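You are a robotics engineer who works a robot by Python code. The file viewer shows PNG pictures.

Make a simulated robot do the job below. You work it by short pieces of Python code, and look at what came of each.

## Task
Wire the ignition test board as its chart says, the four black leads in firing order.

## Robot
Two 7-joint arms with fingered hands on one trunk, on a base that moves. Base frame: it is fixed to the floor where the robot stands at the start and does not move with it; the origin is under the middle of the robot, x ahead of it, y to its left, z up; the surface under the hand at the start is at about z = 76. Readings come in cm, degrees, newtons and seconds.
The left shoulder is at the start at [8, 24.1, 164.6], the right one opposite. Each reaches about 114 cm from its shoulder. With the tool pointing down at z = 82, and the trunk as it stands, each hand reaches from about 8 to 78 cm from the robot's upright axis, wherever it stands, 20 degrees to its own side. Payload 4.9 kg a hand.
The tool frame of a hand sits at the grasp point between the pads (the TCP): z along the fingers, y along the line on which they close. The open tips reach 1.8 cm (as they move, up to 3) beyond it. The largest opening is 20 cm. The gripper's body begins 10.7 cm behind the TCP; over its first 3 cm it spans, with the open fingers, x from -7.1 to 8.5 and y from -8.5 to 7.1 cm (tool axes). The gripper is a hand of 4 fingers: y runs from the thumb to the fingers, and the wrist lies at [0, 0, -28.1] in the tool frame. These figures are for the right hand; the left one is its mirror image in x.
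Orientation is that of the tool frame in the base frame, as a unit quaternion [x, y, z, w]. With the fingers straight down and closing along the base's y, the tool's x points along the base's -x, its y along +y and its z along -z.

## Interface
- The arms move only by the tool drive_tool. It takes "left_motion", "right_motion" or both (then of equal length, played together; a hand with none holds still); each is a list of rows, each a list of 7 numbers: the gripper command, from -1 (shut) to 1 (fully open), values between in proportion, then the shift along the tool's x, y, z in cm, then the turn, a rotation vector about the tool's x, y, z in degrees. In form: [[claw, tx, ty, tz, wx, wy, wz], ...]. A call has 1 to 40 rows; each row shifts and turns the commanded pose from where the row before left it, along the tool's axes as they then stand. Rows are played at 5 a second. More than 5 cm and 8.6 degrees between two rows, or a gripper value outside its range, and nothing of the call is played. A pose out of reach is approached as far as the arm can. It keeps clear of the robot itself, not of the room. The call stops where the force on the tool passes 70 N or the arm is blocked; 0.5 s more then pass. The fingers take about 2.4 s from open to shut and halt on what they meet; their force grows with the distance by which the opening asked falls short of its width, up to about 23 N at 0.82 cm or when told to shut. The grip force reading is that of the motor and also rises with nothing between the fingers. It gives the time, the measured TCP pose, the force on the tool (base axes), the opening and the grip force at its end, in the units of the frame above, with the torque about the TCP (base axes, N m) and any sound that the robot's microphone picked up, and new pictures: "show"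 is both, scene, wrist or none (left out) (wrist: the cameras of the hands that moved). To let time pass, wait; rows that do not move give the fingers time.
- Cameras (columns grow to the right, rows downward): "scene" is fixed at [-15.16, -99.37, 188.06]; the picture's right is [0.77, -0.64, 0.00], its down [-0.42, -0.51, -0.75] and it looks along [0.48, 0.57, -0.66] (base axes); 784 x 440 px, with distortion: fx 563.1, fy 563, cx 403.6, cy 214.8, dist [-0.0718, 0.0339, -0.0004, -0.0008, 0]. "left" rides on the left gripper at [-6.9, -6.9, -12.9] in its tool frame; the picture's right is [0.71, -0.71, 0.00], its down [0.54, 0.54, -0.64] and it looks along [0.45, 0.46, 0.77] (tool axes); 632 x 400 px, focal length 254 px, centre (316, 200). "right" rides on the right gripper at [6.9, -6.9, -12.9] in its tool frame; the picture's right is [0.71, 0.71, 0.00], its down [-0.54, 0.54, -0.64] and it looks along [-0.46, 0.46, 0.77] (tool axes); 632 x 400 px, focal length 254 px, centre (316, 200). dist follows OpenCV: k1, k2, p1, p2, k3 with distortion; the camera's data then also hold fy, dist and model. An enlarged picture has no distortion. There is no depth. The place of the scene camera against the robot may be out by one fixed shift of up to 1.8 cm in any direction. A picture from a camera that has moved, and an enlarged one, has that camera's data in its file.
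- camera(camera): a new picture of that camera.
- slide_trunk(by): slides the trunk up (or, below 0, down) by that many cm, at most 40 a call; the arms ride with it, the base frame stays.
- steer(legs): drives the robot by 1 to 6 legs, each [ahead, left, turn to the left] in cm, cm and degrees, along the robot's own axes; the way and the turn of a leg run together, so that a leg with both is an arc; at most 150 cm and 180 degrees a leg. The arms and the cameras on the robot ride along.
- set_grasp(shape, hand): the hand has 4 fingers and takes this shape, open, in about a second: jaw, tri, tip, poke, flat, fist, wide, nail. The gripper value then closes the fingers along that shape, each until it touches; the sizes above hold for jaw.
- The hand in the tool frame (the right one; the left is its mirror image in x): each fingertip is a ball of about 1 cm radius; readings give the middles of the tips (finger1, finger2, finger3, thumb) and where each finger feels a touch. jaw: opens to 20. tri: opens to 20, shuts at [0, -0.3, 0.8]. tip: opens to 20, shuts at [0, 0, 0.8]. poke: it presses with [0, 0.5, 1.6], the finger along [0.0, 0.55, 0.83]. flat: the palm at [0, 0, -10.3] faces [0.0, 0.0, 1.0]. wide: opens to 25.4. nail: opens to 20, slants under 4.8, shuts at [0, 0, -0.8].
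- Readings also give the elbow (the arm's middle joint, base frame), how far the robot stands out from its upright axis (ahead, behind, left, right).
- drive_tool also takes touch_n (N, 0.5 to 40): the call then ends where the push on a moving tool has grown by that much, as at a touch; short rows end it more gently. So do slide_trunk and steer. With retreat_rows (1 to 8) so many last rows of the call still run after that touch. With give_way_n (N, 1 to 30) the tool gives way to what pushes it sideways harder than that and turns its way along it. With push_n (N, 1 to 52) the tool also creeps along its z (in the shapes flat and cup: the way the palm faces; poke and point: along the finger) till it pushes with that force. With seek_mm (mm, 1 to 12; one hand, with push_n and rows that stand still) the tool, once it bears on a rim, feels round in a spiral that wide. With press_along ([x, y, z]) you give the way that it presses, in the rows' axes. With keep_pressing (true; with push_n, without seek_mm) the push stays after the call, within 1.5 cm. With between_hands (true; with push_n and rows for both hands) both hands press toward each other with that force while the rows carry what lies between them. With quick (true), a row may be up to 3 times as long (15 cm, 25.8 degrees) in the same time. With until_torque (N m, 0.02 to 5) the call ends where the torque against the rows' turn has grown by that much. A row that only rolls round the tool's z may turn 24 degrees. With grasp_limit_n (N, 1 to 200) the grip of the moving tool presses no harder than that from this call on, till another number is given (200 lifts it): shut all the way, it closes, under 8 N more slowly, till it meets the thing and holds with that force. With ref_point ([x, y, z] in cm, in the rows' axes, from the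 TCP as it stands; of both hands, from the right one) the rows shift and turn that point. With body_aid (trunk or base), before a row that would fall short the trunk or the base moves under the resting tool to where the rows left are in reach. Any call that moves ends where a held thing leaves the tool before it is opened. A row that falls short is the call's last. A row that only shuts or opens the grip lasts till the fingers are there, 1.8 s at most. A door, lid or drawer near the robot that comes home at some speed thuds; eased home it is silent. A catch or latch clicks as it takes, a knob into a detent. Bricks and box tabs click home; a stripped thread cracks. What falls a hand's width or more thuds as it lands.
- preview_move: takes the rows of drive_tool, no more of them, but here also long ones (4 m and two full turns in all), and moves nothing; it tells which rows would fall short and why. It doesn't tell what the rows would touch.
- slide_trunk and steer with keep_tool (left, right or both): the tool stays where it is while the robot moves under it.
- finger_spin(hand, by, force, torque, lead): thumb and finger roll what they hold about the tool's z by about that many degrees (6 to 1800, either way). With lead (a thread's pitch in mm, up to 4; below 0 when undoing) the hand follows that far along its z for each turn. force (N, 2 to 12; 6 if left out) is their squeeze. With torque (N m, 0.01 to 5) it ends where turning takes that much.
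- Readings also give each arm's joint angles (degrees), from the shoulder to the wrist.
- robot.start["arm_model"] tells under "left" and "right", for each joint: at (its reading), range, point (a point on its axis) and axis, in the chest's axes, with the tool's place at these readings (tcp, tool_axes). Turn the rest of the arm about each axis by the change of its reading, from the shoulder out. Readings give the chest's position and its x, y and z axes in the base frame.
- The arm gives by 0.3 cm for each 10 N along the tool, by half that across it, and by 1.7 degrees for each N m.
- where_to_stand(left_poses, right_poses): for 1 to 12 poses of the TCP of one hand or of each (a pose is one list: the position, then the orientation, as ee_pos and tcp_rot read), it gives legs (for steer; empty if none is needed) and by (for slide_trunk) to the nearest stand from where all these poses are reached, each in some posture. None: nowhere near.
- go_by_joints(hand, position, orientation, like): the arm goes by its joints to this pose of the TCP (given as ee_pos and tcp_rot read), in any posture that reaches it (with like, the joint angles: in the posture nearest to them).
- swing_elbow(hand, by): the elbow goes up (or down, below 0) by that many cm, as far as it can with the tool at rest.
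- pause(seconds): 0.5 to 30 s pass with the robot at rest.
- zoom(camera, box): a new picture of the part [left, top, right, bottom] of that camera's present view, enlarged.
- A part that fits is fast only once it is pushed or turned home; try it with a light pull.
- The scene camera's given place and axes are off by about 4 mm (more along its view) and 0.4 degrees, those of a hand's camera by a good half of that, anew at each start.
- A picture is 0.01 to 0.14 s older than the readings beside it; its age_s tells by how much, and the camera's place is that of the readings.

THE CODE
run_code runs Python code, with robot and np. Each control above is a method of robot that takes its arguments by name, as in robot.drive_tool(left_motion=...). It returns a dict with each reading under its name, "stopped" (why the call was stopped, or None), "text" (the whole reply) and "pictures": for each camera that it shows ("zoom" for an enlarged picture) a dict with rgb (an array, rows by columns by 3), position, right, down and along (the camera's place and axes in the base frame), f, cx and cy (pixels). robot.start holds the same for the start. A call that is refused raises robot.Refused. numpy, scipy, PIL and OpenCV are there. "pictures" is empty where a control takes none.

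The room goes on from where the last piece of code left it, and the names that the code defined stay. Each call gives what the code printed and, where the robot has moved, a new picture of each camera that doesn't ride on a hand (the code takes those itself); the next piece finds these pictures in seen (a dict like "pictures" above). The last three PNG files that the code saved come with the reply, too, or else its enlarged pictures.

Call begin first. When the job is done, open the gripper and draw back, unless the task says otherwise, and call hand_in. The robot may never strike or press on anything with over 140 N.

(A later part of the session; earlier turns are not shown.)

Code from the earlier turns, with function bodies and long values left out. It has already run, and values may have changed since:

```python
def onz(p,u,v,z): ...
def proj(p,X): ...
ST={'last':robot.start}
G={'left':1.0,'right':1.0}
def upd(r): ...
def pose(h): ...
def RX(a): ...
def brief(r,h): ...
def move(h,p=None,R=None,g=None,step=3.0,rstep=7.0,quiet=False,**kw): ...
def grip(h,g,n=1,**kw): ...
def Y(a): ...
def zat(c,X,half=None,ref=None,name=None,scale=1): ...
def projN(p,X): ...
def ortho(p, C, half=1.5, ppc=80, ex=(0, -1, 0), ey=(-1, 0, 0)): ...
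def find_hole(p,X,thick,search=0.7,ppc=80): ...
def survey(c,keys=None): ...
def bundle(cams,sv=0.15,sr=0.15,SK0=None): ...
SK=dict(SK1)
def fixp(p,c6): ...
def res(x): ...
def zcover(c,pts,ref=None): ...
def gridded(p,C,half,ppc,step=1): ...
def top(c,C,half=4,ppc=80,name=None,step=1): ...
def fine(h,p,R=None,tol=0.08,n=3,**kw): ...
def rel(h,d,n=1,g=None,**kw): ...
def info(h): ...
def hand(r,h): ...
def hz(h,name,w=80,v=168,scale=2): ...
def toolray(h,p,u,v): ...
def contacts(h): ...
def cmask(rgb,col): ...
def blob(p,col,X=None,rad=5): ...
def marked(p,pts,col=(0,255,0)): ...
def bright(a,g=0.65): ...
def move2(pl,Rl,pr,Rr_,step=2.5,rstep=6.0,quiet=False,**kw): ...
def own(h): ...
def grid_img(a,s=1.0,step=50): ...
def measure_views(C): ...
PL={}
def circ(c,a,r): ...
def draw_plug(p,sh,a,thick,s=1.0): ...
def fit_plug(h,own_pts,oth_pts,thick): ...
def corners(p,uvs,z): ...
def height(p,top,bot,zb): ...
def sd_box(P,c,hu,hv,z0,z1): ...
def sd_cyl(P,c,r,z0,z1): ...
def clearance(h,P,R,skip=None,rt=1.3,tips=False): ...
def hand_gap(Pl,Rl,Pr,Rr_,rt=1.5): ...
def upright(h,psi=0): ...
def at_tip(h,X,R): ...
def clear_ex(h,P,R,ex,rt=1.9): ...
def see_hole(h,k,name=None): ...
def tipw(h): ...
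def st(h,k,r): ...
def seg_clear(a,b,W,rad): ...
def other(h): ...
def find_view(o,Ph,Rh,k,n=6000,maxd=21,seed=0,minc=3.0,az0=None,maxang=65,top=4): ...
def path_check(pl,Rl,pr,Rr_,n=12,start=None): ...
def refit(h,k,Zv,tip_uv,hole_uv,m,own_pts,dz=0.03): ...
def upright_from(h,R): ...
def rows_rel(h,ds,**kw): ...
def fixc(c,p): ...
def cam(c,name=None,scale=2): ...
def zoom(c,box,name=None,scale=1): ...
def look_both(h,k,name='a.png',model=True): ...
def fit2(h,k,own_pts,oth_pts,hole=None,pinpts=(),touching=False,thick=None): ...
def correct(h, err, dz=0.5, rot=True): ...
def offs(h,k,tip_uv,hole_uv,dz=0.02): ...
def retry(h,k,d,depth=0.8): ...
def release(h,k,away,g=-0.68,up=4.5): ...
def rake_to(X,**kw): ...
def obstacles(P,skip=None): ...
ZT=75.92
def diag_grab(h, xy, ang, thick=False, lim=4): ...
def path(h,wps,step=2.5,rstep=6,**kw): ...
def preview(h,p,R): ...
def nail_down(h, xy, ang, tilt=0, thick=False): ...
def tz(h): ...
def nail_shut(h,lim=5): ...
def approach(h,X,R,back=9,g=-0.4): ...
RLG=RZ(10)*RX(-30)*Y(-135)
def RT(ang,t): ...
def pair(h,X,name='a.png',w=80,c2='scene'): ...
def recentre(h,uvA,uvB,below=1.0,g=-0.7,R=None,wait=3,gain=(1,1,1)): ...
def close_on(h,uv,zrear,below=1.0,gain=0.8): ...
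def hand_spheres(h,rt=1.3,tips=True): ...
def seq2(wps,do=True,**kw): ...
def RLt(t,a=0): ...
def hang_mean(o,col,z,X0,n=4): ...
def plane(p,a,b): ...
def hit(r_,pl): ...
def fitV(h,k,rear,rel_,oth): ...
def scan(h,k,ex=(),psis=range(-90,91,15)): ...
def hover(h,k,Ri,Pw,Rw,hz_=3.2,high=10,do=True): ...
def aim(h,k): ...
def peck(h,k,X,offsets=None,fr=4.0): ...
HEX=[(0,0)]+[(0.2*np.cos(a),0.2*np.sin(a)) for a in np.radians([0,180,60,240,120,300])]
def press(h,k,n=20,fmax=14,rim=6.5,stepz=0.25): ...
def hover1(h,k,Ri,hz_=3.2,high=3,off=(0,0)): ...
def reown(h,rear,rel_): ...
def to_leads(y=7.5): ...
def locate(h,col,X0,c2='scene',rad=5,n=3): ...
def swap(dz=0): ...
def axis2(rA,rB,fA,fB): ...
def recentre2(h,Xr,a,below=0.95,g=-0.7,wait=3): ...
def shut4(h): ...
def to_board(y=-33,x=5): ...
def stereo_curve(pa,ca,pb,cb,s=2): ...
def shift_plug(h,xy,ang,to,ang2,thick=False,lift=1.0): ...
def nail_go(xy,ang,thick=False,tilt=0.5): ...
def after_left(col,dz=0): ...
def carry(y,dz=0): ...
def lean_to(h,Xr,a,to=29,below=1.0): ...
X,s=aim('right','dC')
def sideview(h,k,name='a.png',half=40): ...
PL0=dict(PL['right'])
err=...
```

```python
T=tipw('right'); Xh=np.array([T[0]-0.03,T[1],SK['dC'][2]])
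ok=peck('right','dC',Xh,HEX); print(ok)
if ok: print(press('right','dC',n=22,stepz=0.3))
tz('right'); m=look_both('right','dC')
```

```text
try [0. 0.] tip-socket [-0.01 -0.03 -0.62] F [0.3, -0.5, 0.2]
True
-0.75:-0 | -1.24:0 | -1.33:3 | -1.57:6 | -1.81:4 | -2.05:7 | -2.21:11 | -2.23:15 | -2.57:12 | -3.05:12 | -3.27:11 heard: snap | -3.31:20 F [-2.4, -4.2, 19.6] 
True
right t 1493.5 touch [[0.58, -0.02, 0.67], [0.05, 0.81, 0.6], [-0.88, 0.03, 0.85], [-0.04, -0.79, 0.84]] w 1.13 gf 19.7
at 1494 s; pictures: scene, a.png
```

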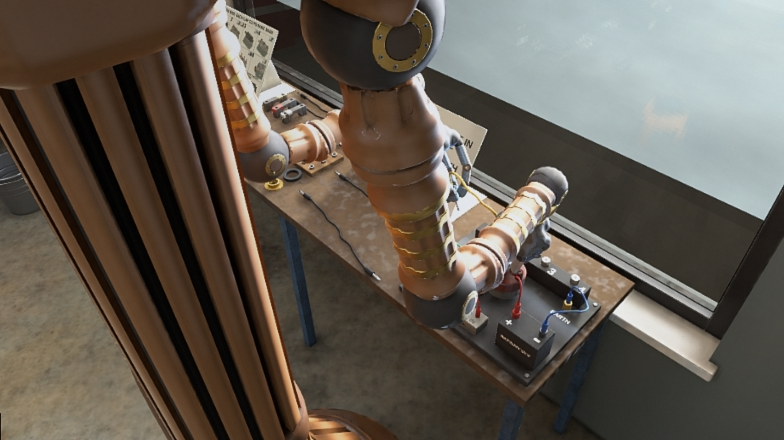

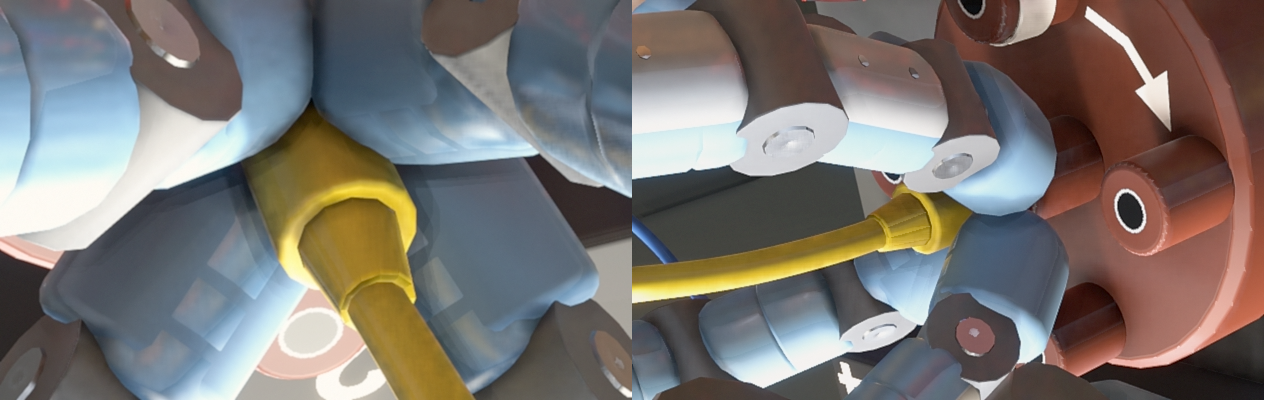

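```python
r=release('right','dC',[0,-4,15],g=-0.68,up=5.5)
if not r['stopped']:
    G['right']=-0.6
    move('right',[53,-49,104],RX(38)*Y(-45),quiet=True)
    Ri=upright('left',0)
    hover1('left','coilT',Ri,hz_=2.5,high=3.5)
    X,s=aim('left','coilT'); tz('left')
    print(hand_gap(*pose('left'),*pose('right')))
    zat('right',SK['coilT']+[0,0,2],half=70,name='b.png')
```

```text
right t 1496.6 pos [64.08, -43.79, 90.47] F [1.2, 0.1, -0.1] w 3.17 gf 0.1 
   tips [[2.59, 0.0, 0.78], [0.01, 2.65, 0.77], [-2.61, 0.05, 0.84], [0.06, -2.66, 0.8]] 
   touch None  
right t=1503.8 pos [64.09, -47.61, 105.86] F [-0.1, -0.4, 0.3] w 3.17 gf 0.0 stop: None
   err [0.01 0.18 0.39] 0.1 deg
{'gap': 13.5, 'left': (5.6, 'plug_coil-'), 'right': (10.1, 'plug_bat+'), 'maxd': np.float64(24.6)}
hole coilT [ 53.16 -29.01  89.88] off [0.07 0.1  0.  ] score 70 tip [ 53.12 -29.27  92.58]
left t 1508.7 touch [[-0.86, -0.13, 0.42], [0.03, 0.72, 0.64], [0.7, 0.04, 0.8], [-0.02, -0.9, 0.83]] w 1.54 gf 19.7
13.18864194641458
at 1509 s; pictures: scene, a.png, b.png
```

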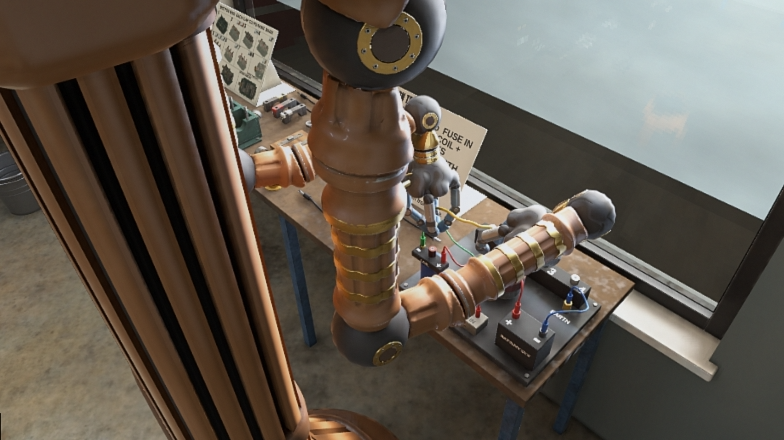

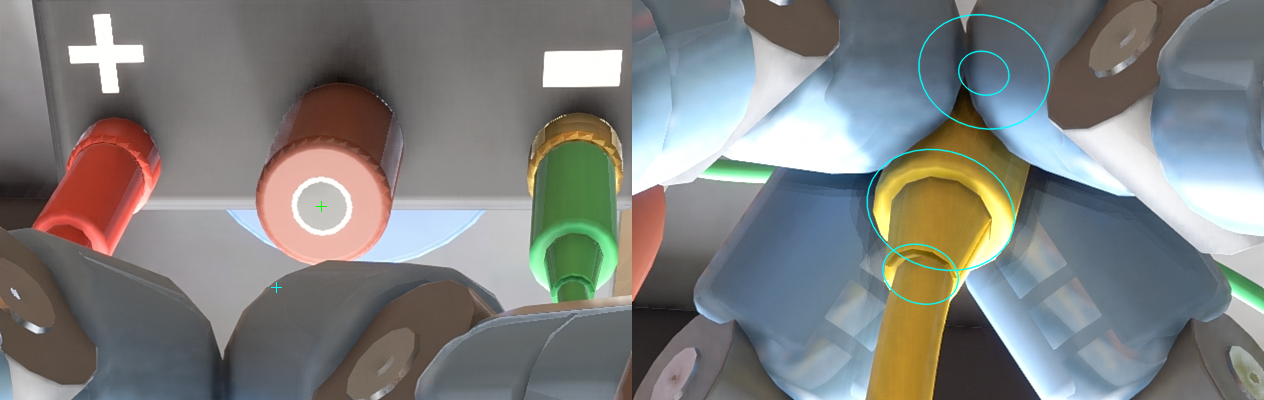

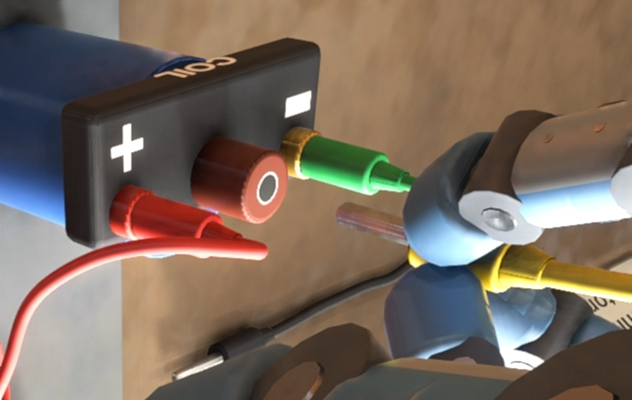

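```python
d=X+[-0.05,0,0.6]-tipw('left'); rel('left',d,4); grip('left',-1,2)
m=look_both('left','coilT'); print(tipw('left')-X)
```

```text
[-0.01  0.2   0.5 ]
at 1510 s; pictures: scene, a.png
```

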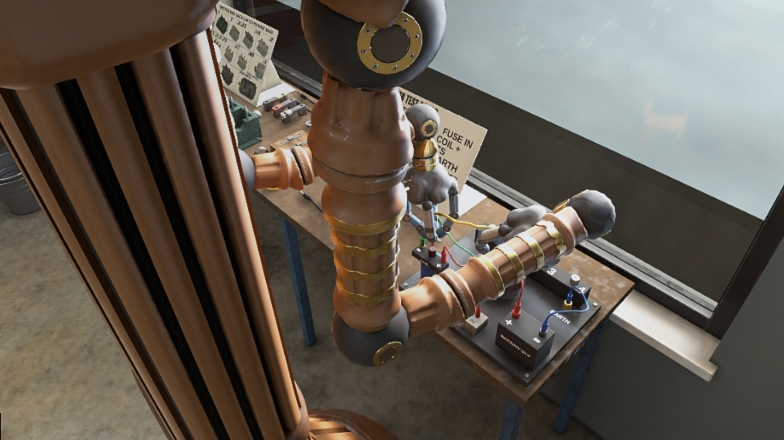

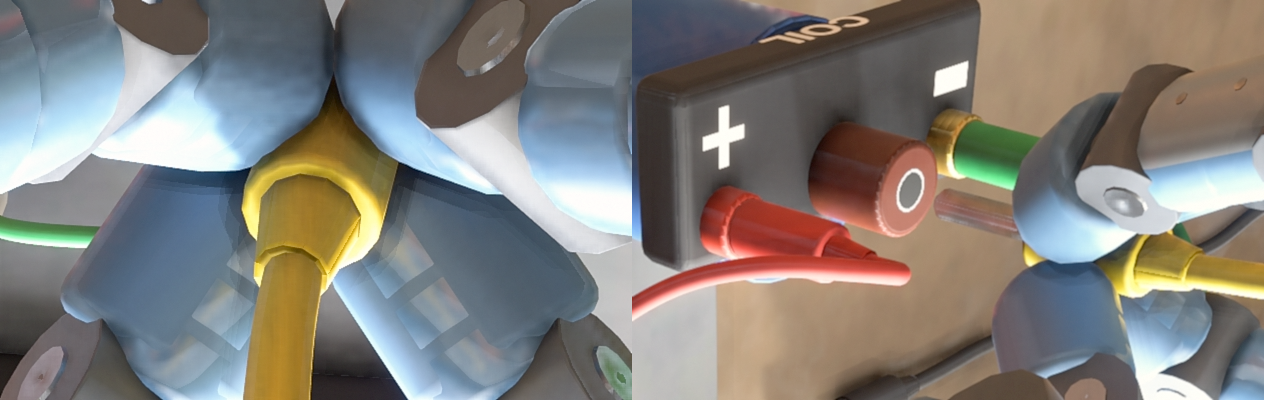

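```python
err=fit2('left','coilT',dict(rear=(312,210),rel=(292,271)),dict(tip=(305,203),rear=(515,263),rel=(562,269)),hole=(279,189))
correct('left',err,dz=0.25); grip('left',-1,2)
m=look_both('left','coilT'); print(tipw('left')-SK['coilT'], tipw('left')-X)
```

```text
left sh [ 0.27 -0.29  2.28] tilt in hand 11.4 world axis [-0.02 -0.01  1.  ] tip-hole [0.27 0.4  0.45] dq [0.02 0.09 0.11] dh [ 0.06 -0.01  0.  ] maxres 1.7 finger clr [0.75 0.78 0.2  0.28]
[-0.05 -0.01  0.17] [-0.11 -0.11  0.17]
at 1512 s; pictures: scene, a.png
```

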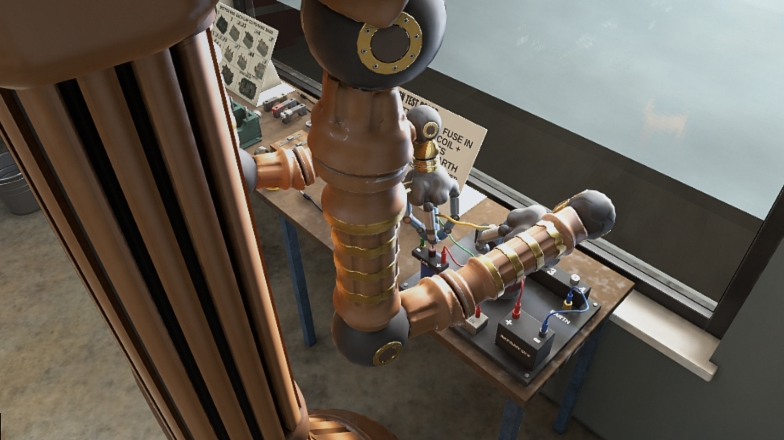

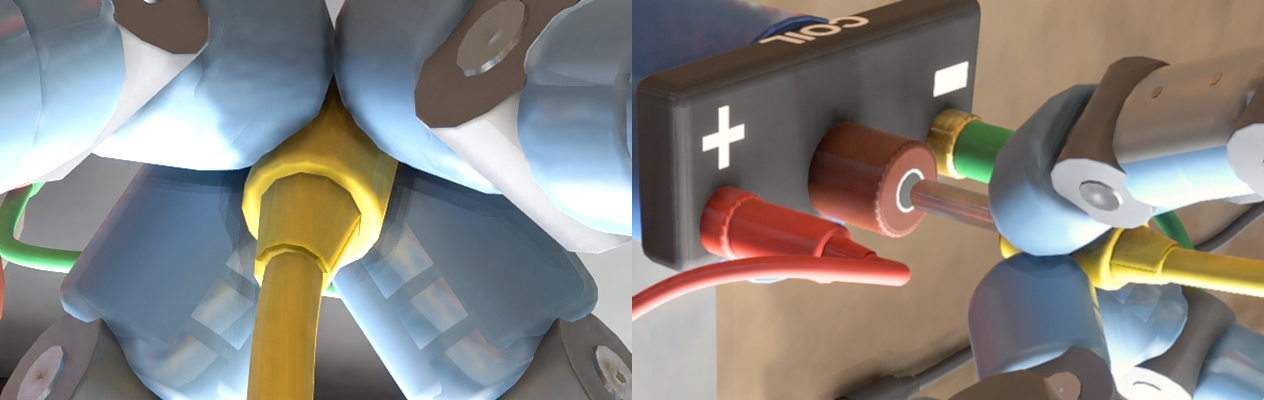

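```python
T=tipw('left'); Xh=np.array([T[0]-0.08,T[1],SK['coilT'][2]])
ok=peck('left','coilT',Xh,HEX) and press('left','coilT',n=22,stepz=0.3); print(ok)
if ok:
    r=release('left','coilT',[-3,4,15],g=-0.68,up=6)
    zat('right',SK['coilT']+[0,0,2],half=70,name='a.png',scale=1.5)
```

```text
try [0. 0.] tip-socket [-0.09 -0.23 -0.23] F [0.3, 0.9, 6.8]
try [0.2 0. ] tip-socket [-0.05 -0.22 -0.23] F [0.6, 0.9, 4.6]
try [-0.2  0. ] tip-socket [-0.33 -0.16 -0.27] F [0.3, -0.5, 5.9]
try [0.1  0.17] tip-socket [ 0.01 -0.01 -0.3 ] F [0.1, 2.3, 4.9]
try [-0.1  -0.17] tip-socket [-0.15 -0.46 -0.21] F [0.8, 2.2, 4.6]
try [-0.1   0.17] tip-socket [-0.31  0.   -0.28] F [0.7, -0.4, 6.2]
try [ 0.1  -0.17] tip-socket [ 0.   -0.44 -0.33] F [-1.0, 0.0, 8.6]
False
at 1546 s; pictures: scene
```

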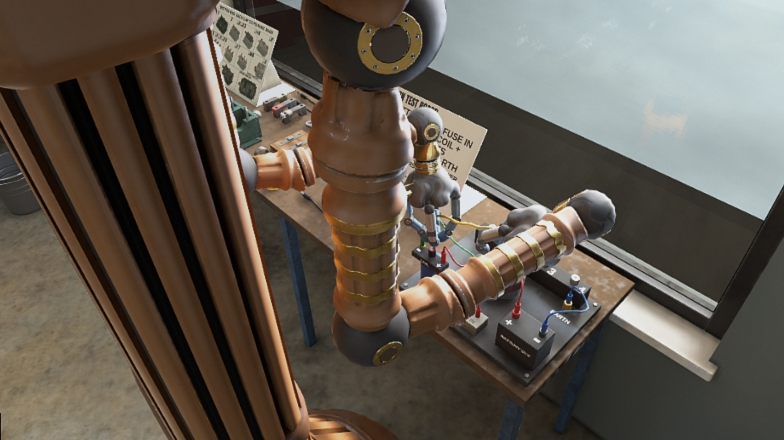

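```python
def settle(h,X,n=4,tol=0.05):
    for i in range(n):
        ts=[]
        for j in range(1): grip(h,-1,2); ts.append(tipw(h))
        d=np.array(X)-np.mean(ts,0)
        if np.abs(d[:2]).max()<tol and abs(d[2])<0.12: break
        rel(h,d*0.8,2)
    grip(h,-1,2); return tipw(h)-X
def dip(h,k,fr=3.5,depth=0.8):
    z0=tipw(h)[2]-SK[k][2]
    r=rel(h,[0,0,-(z0+depth)],int((z0+depth)/0.1)+1,touch_n=fr); grip(h,-1,2)
    e=tipw(h)-SK[k]; print('dip',e,'F',ST['last'][h+'_wrist_force']); return e[2]<-0.5
print(settle('left',SK['coilT']+[-0.02,0.12,0.35]))
ok=dip('left','coilT'); m=look_both('left','coilT')
```

```text
[-0.17  0.06  0.13]
dip [-0.12  0.06 -0.28] F [-0.3, -0.6, -0.6]
at 1554 s; pictures: scene, a.png
```

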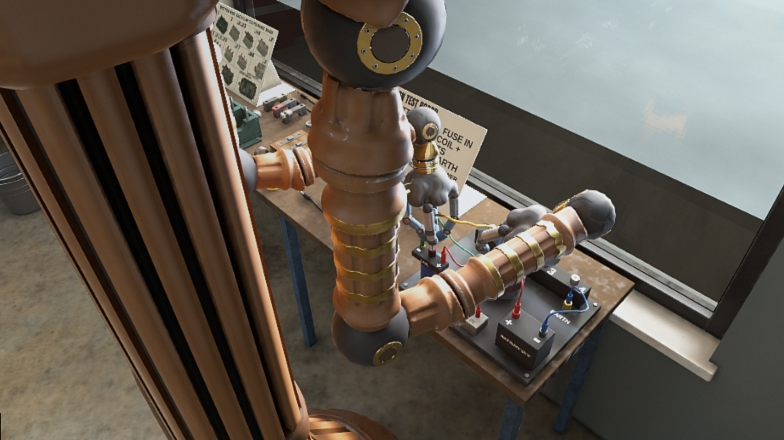

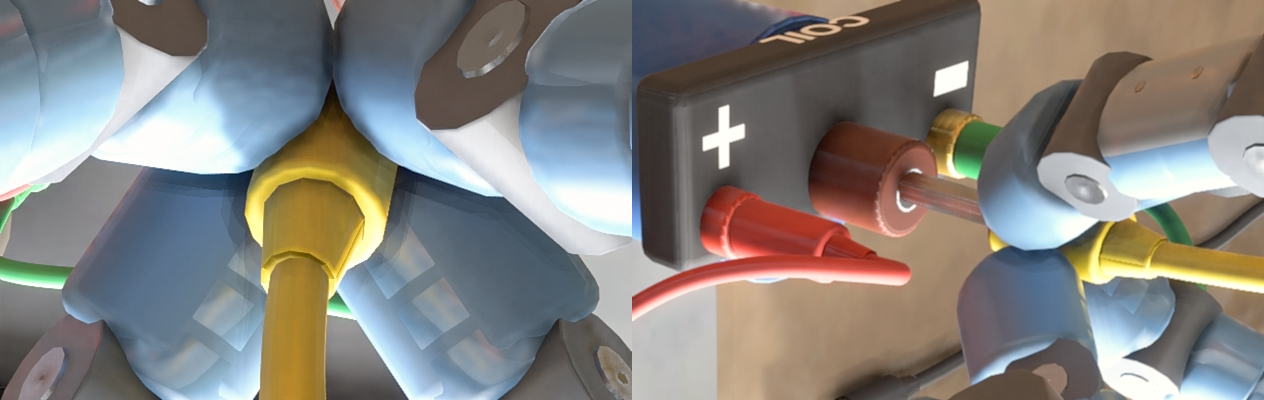

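```python
ok=press('left','coilT',n=24,stepz=0.3); print(ok)
if ok:
    r=release('left','coilT',[-3,4,15],g=-0.68,up=6)
    zat('right',SK['coilT']+[0,0,2],half=70,name='a.png',scale=1.5)
else: m=look_both('left','coilT')
```

```text
-0.43:4 | -0.48:9 | -1.15:1 | -1.36:4 | -1.64:4 | -1.76:6 | -2.07:8 | -2.21:13 | -2.60:11 | -2.86:12 | -3.14:12 heard: snap | -3.34:15 F [1.3, 1.7, 15.3] 
True
left t 1571.9 pos [53.19, -28.86, 91.73] F [0.1, -1.0, 0.6] w 3.23 gf 0.0 
   tips [[-2.6, 0.03, 0.83], [0.02, 2.6, 0.79], [2.56, 0.02, 0.75], [-0.02, -2.67, 0.77]] 
   touch None  
left t=1579.4 pos [50.36, -24.78, 106.73] F [0.8, 0.4, 0.2] w 3.23 gf 0.1 stop: None
   err [0.17 0.08 0.  ] 0.0 deg
at 1579 s; pictures: scene, a.png
```

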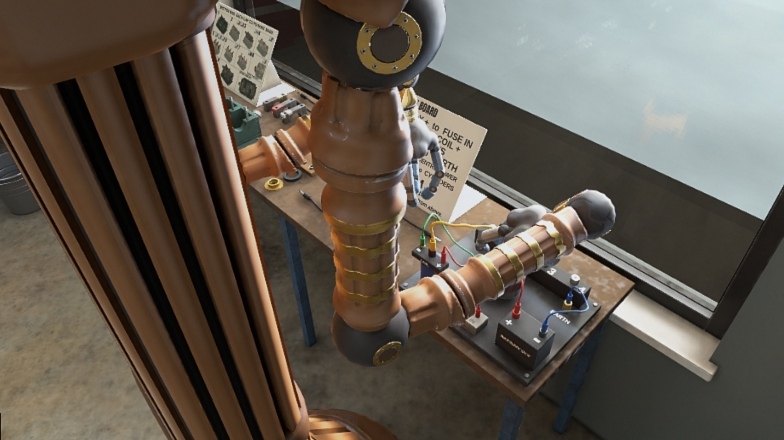

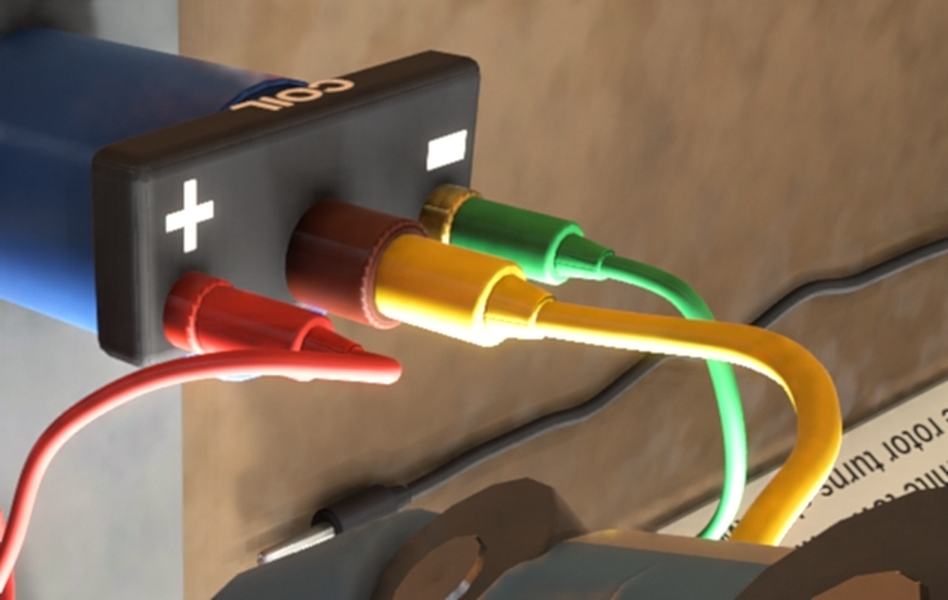

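```python
move2([46,-18,113],RLt(20),[44,-54,113],RX(20)*Y(-45),quiet=True)
def to_leads(y=7.5,z=113):
    b=ST['last']['robot x, y, heading']
    G['left']=G['right']=-0.5
    move2([42,b[1]+22,z],RLt(20),[42,b[1]-22,z],RX(20)*Y(-45),quiet=True)
    r=upd(robot.steer(legs=[[6.5-b[0],y-b[1],-b[2]]])); print(r['robot x, y, heading'],r['stopped'])
    dz=168-ST['last']['chest position'][2]
    if abs(dz)>1.5: upd(robot.slide_trunk(by=dz))
to_leads()
G['left']=0.7; move('left',[47,8,108],Y(-135),quiet=True,grasp_limit_n=200) if False else None
G['left']=0.7; G['right']=0.7
move2([49,20,100],Y(-135),[44,-12,104],Y(-45),quiet=True,grasp_limit_n=200)
im,z=top('left',[54,19,ZT+0.8],half=(14,16),ppc=28,name='a.png',step=2)
im,z=top('right',[54,-8,ZT+0.8],half=(16,16),ppc=26,name='b.png',step=2)
seenS=cam('scene'); zat('scene',[63,-43,88],half=110,ref=seenS,name='c.png',scale=1.5)
```

```text
[6.72, 7.15, 0.0] None
at 1588 s; pictures: scene, a.png, b.png, c.png
```

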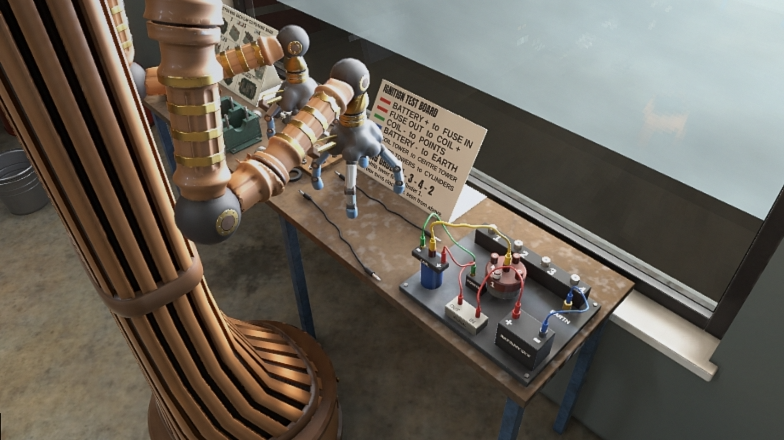

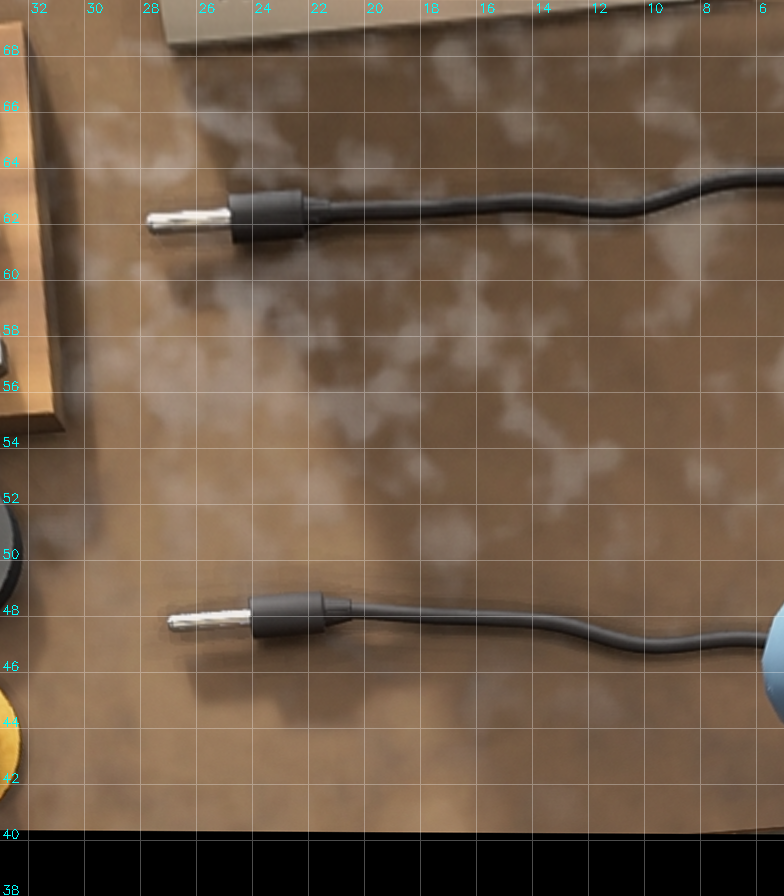

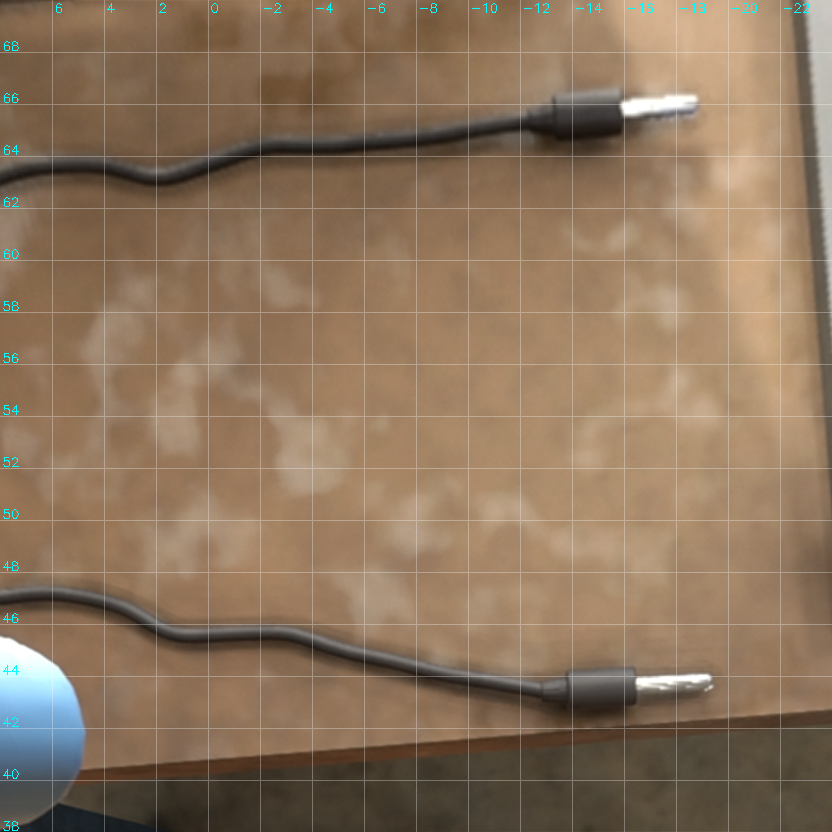

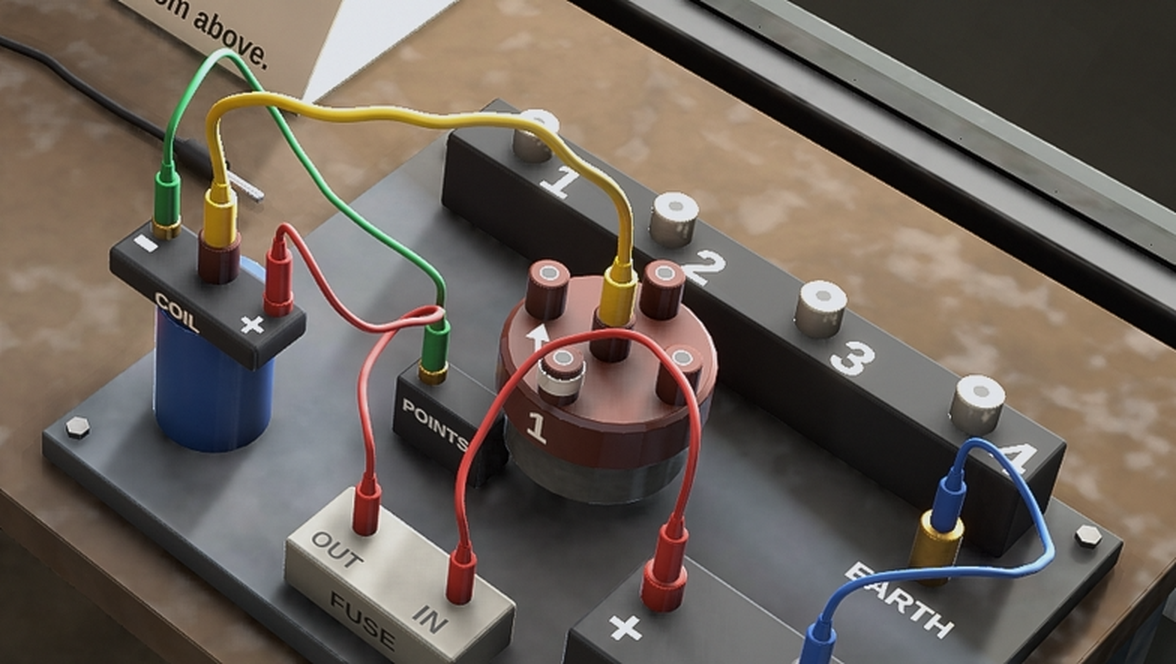

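```python
G['left']=-0.5; move('left',[47,32,102],Y(-135),quiet=True)
shift_plug('right',(43.6,-15.1),3,(52,-13.5),0,thick=True,lift=0.5)
G['right']=-0.5; move('right',[44,-14,108],RX(20)*Y(-45),quiet=True)
G['left']=0.7; move('left',[48,16,98],Y(-135),quiet=True)
im,z=top('left',[53,14,ZT+0.8],half=(16,12),ppc=28,name='a.png',step=2)
```

```text
right t=1595.4 pos [43.74, -15.11, 78.72] F [0.4, 0.3, 0.0] w 2.76 gf 0.0 stop: None
right t 1598.4 pos [43.61, -15.08, 77.98] F [0.5, 0.3, 2.2] w 2.24 gf 4.1 
   tips [[1.99, -0.12, 0.84], [0.02, 2.05, 0.85], [-2.15, 0.09, 0.79], [-0.04, -2.0, 0.73]] 
   touch [[1.25, 0.27, 0.96], [0.36, 1.29, 0.95], [-1.48, -0.41, 1.01], [-0.57, -1.52, 0.9]]  
right t 1600.5 pos [51.95, -13.49, 78.19] F [-0.3, 0.2, 0.1] w 2.23 gf 3.2 
   tips [[1.97, 0.01, 0.82], [-0.14, 2.0, 0.78], [-2.16, -0.05, 0.78], [0.01, -2.1, 0.77]] 
   touch [[1.3, 0.39, 0.88], [0.32, 1.38, 1.07], [-1.43, -0.54, 1.12], [-0.55, -1.51, 1.05]]
at 1607 s; pictures: scene, a.png
```

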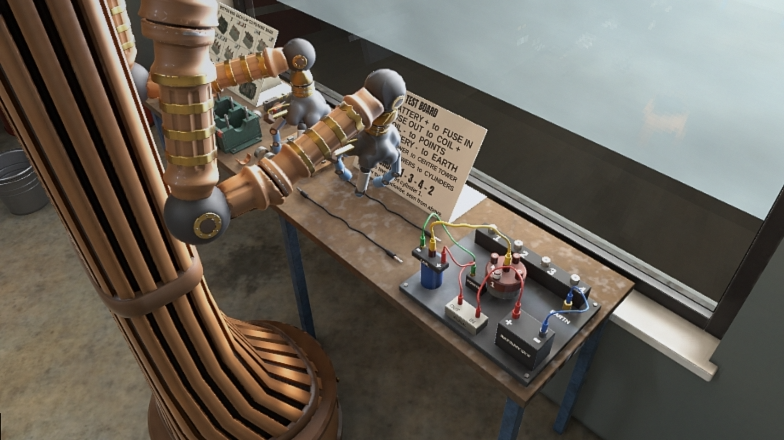

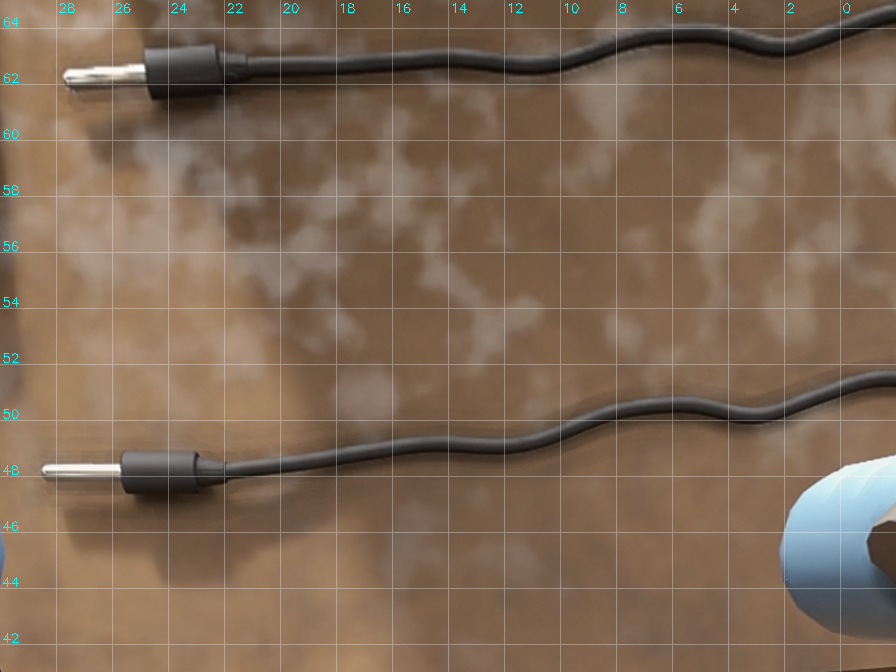

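```python
shift_plug('left',(48.15,24.25),0,(48.2,15.3),15,thick=True,lift=0.5)
grip('left',0.7,1); move('left',[48,10,98],Y(-135),quiet=True)
im,z=top('left',[53,8,ZT+0.8],half=(16,12),ppc=28,name='a.png',step=2)
```

```text
left t=1612.5 pos [48.22, 24.42, 78.55] F [-0.4, 0.5, 0.2] w 2.73 gf 0.0 stop: None
left t 1615.4 pos [48.15, 24.42, 77.88] F [-1.1, 1.4, 3.3] w 2.04 gf 4.2 
   tips [[-1.79, -0.14, 0.81], [0.1, 2.23, 0.78], [1.97, 0.09, 0.76], [0.05, -1.98, 0.76]] 
   touch [[-1.24, 0.33, 0.94], [-0.27, 1.5, 1.0], [1.32, -0.46, 1.02], [0.21, -1.5, 1.18]]  
left t 1617.5 pos [48.24, 15.15, 78.29] F [0.1, -0.6, -0.8] w 1.96 gf 3.3 
   tips [[-1.75, -0.04, 0.66], [0.07, 2.17, 0.87], [1.87, 0.04, 0.82], [0.05, -2.0, 0.86]] 
   touch [[-1.23, 0.52, 1.05], [-0.33, 1.55, 1.13], [1.34, -0.4, 1.08], [0.13, -1.4, 1.13]]
at 1624 s; pictures: scene, a.png
```

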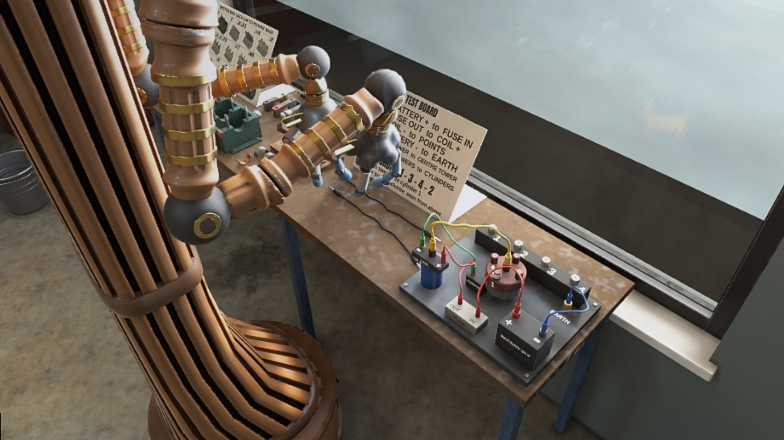

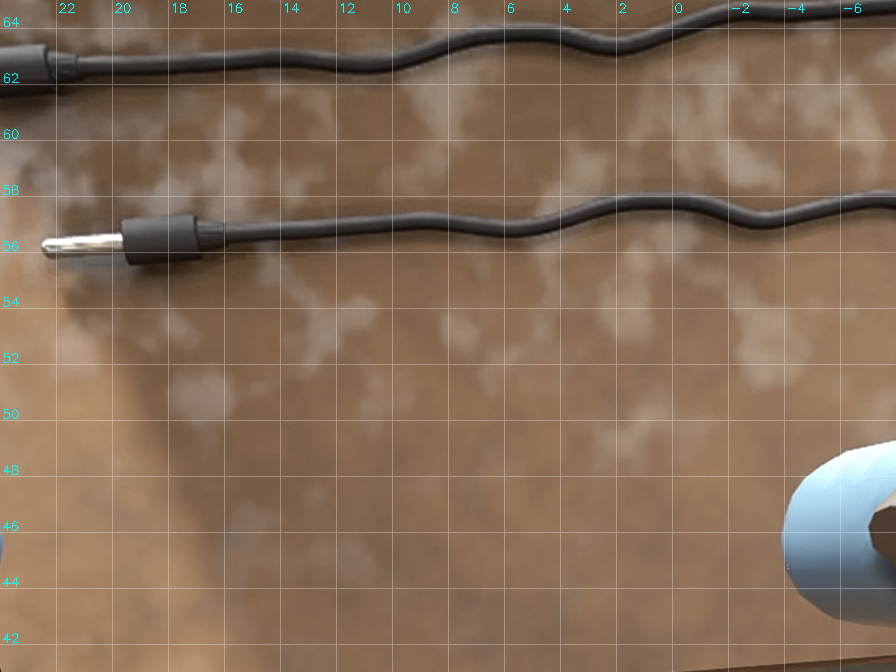

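```python
shift_plug('left',(56.45,18.2),3.5,(45.3,17.3),15,thick=True,lift=0.5)
grip('left',0.7,1); move('left',[46,16,98],Y(-135),quiet=True)
im,z=top('left',[49,17,ZT+0.8],half=(18,12),ppc=28,name='a.png',step=2)
```

```text
left t=1628.7 pos [56.31, 18.06, 78.6] F [-0.5, -0.1, 0.1] w 2.86 gf 0.0 stop: None
left t 1632.0 pos [56.46, 18.17, 77.95] F [0.1, 0.6, 0.2] w 2.29 gf 4.1 
   tips [[-1.88, 0.02, 0.85], [0.07, 1.98, 0.8], [1.97, 0.12, 0.79], [0.04, -2.09, 0.79]] 
   touch [[-1.26, 0.29, 1.0], [-0.34, 1.28, 0.89], [1.48, -0.46, 0.98], [0.46, -1.42, 1.04]]  
left t 1634.3 pos [45.3, 17.35, 78.11] F [0.2, 0.5, -0.7] w 2.3 gf 4.4 
   tips [[-2.02, 0.02, 0.65], [0.07, 1.98, 0.8], [1.95, -0.01, 0.82], [0.04, -2.09, 0.79]] 
   touch [[-1.28, 0.35, 1.05], [-0.33, 1.21, 0.93], [1.51, -0.51, 0.95], [0.59, -1.51, 1.0]]
at 1640 s; pictures: scene, a.png
```

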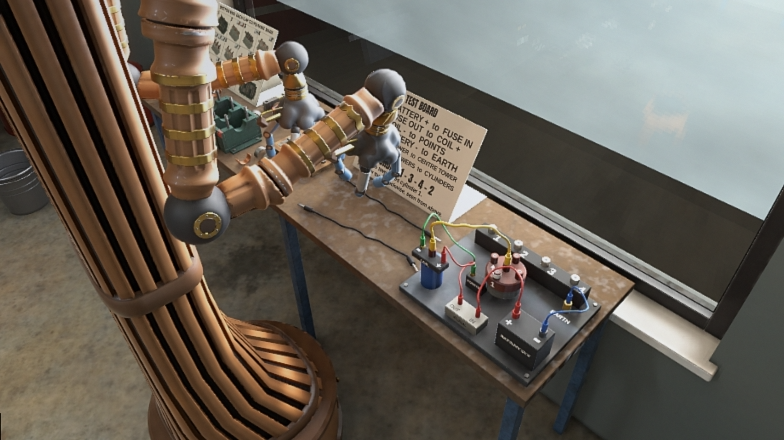

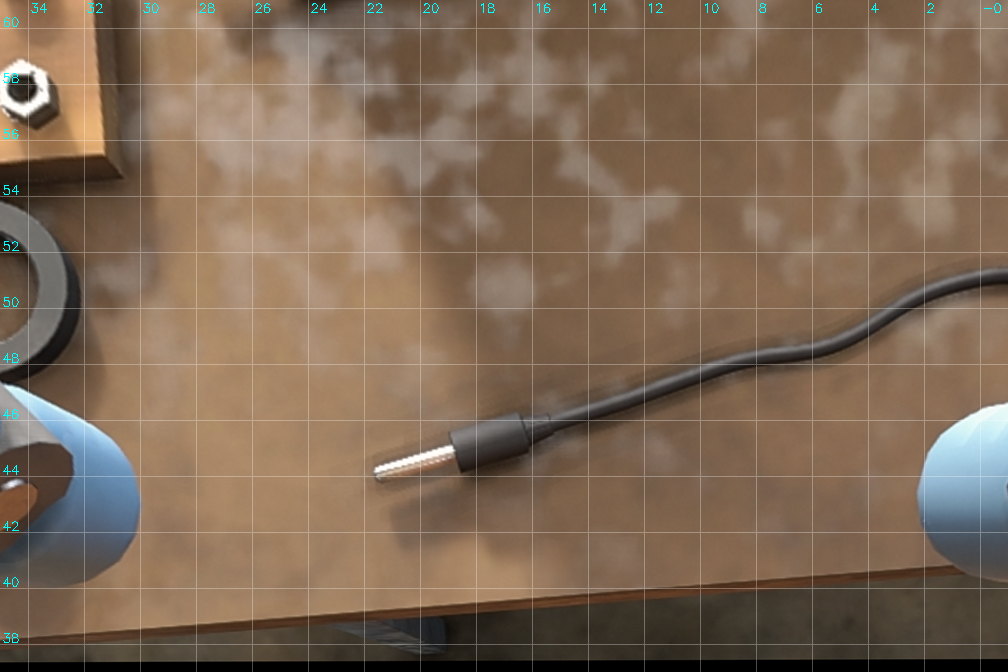

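```python
r=nail_go((45.18,17.55),22,thick=True,tilt=0.5)
```

```text
right t=1652.3 pos [45.28, 17.59, 77.41] F [-0.8, 0.2, -0.7] w 2.68 gf 0.1 stop: None
right t 1655.1 pos [45.03, 17.57, 76.17] F [-1.0, 0.4, 0.5] w 2.73 gf 0.1 
   tips [[14.66, -0.04, -1.45], [-0.07, 2.38, -0.84], [-14.61, 0.1, -1.25], [-0.03, -2.29, -0.79]] 
   touch [None, None, None, [0.02, -2.29, 0.25]] stopped in row 11 (right hand): the force on the tool changed by as much as was asked; the commanded pose now lies on the row's line, as far along as the tool got
at 1655 s; pictures: scene, a.png
```

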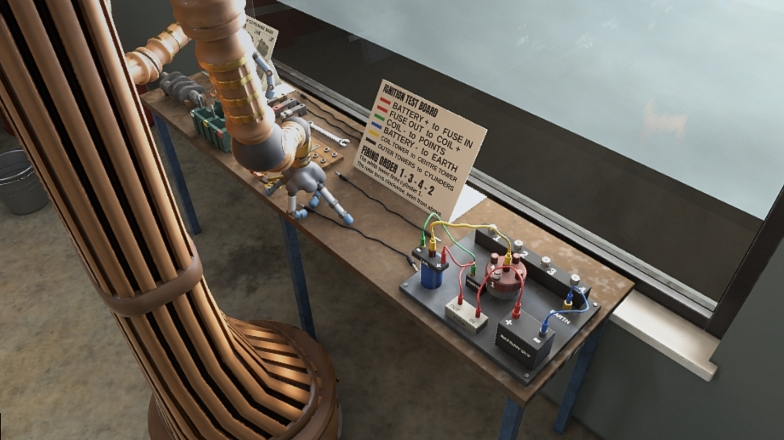

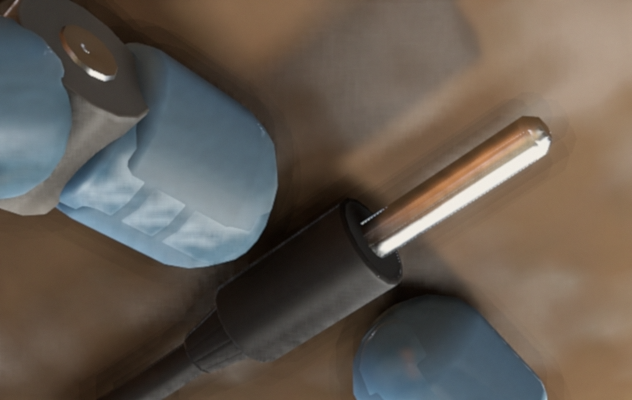

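```python
nail_shut('right')
r=path('right',[([48,15,86],RT(15,18)),([53,10.5,97],RT(5,42)),([58,3,107],RT(-5,62))],step=1.6,rstep=5); tz('right')
r=path('right',[([61,-4,116],RT(-12,70)),([61,-7,123],RT(-12,72))],step=1.2); tz('right')
G['left']=-0.35; move('left',[52,18,94],RLG,quiet=True,grasp_limit_n=200)
upd(robot.pause(seconds=6)); tz('right')
seenS=cam('scene'); X0=np.array([60.5,-9,85])
B=zat('scene',X0,half=90,ref=seenS,name='b.png'); print(proj(B,X0))
```

```text
right t 1657.5 touch [[13.69, -0.04, 0.24], [-0.03, 0.84, -0.69], [-13.52, 0.06, 0.37], [-0.1, -0.7, -0.65]] w 1.16 gf 5.5
right t 1658.8 touch [None, [0.01, 0.77, -0.69], None, [0.06, -0.73, -0.7]] w 1.16 gf 4.8
right t 1663.8 touch [None, [0.03, 0.83, -0.68], None, [0.01, -0.68, -0.67]] w 1.16 gf 5.0
right t 1667.6 touch [None, [-0.02, 0.77, -0.57], None, [-0.05, -0.69, -0.68]] w 1.16 gf 5.4
right t 1676.0 touch [None, [-0.03, 0.81, -0.68], None, [0.03, -0.75, -0.78]] w 1.16 gf 4.7
[391.97 223.32]
at 1676 s; pictures: scene, b.png
```

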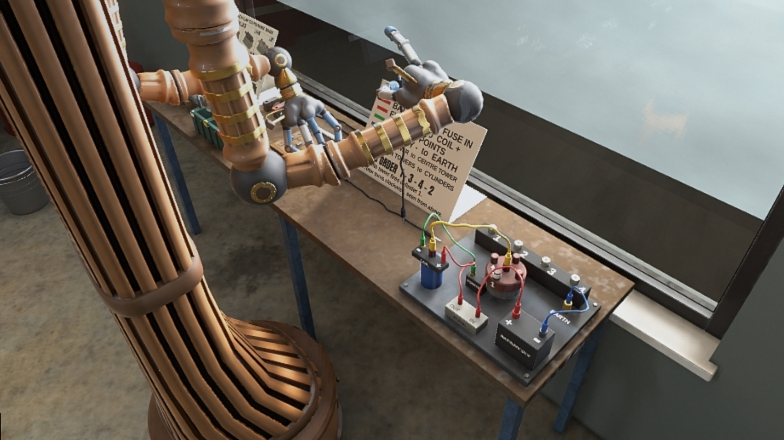

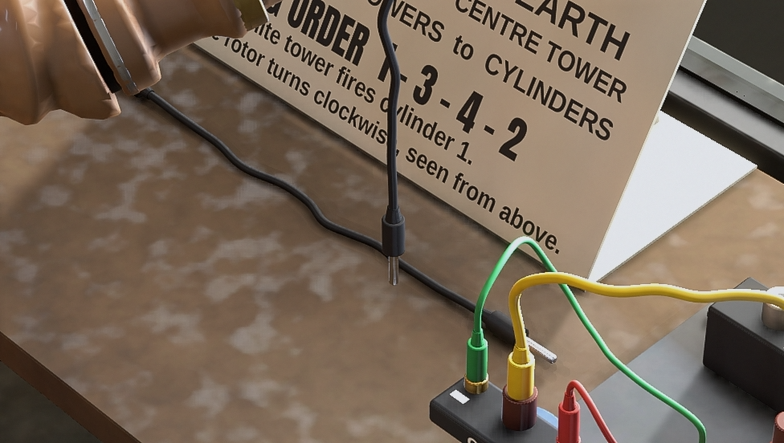

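```python
X=onz(B,393,236,84.9); print(X)
approach('left',X,RLG,g=-0.35); upd(robot.pause(seconds=1)); pair('left',X)
```

```text
[59.84 -9.89 84.9 ]
right t 1680.7 touch [None, [-0.02, 0.83, -0.77], None, [-0.05, -0.71, -0.69]] w 1.16 gf 4.2
at 1681 s; pictures: scene, a.png
```

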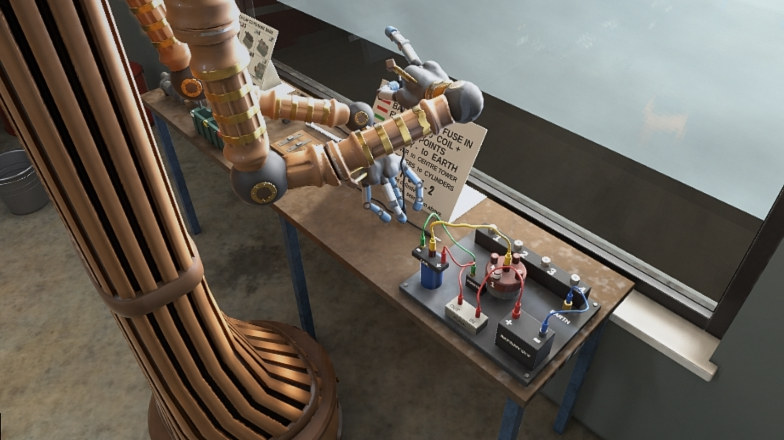

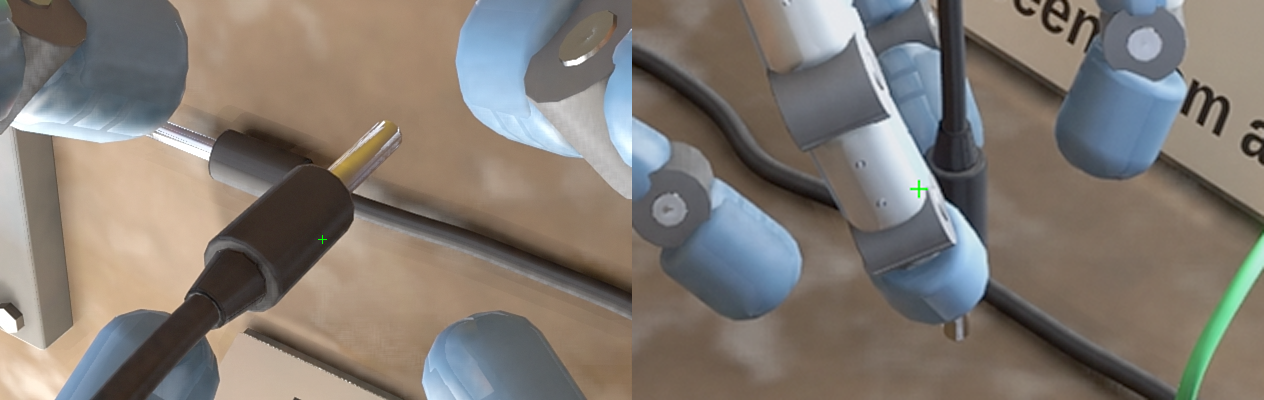

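```python
Xr=recentre('left',(240,274),(956,163),below=1.0,g=-0.64); pair('left',Xr)
```

```text
rear [60.12 -9.83 85.9 ] res 0.03 move [ 0.43 -0.84  0.15]
right t 1683.0 touch [None, [0.02, 0.81, -0.7], None, [-0.01, -0.67, -0.69]] w 1.16 gf 5.2
at 1683 s; pictures: scene, a.png
```

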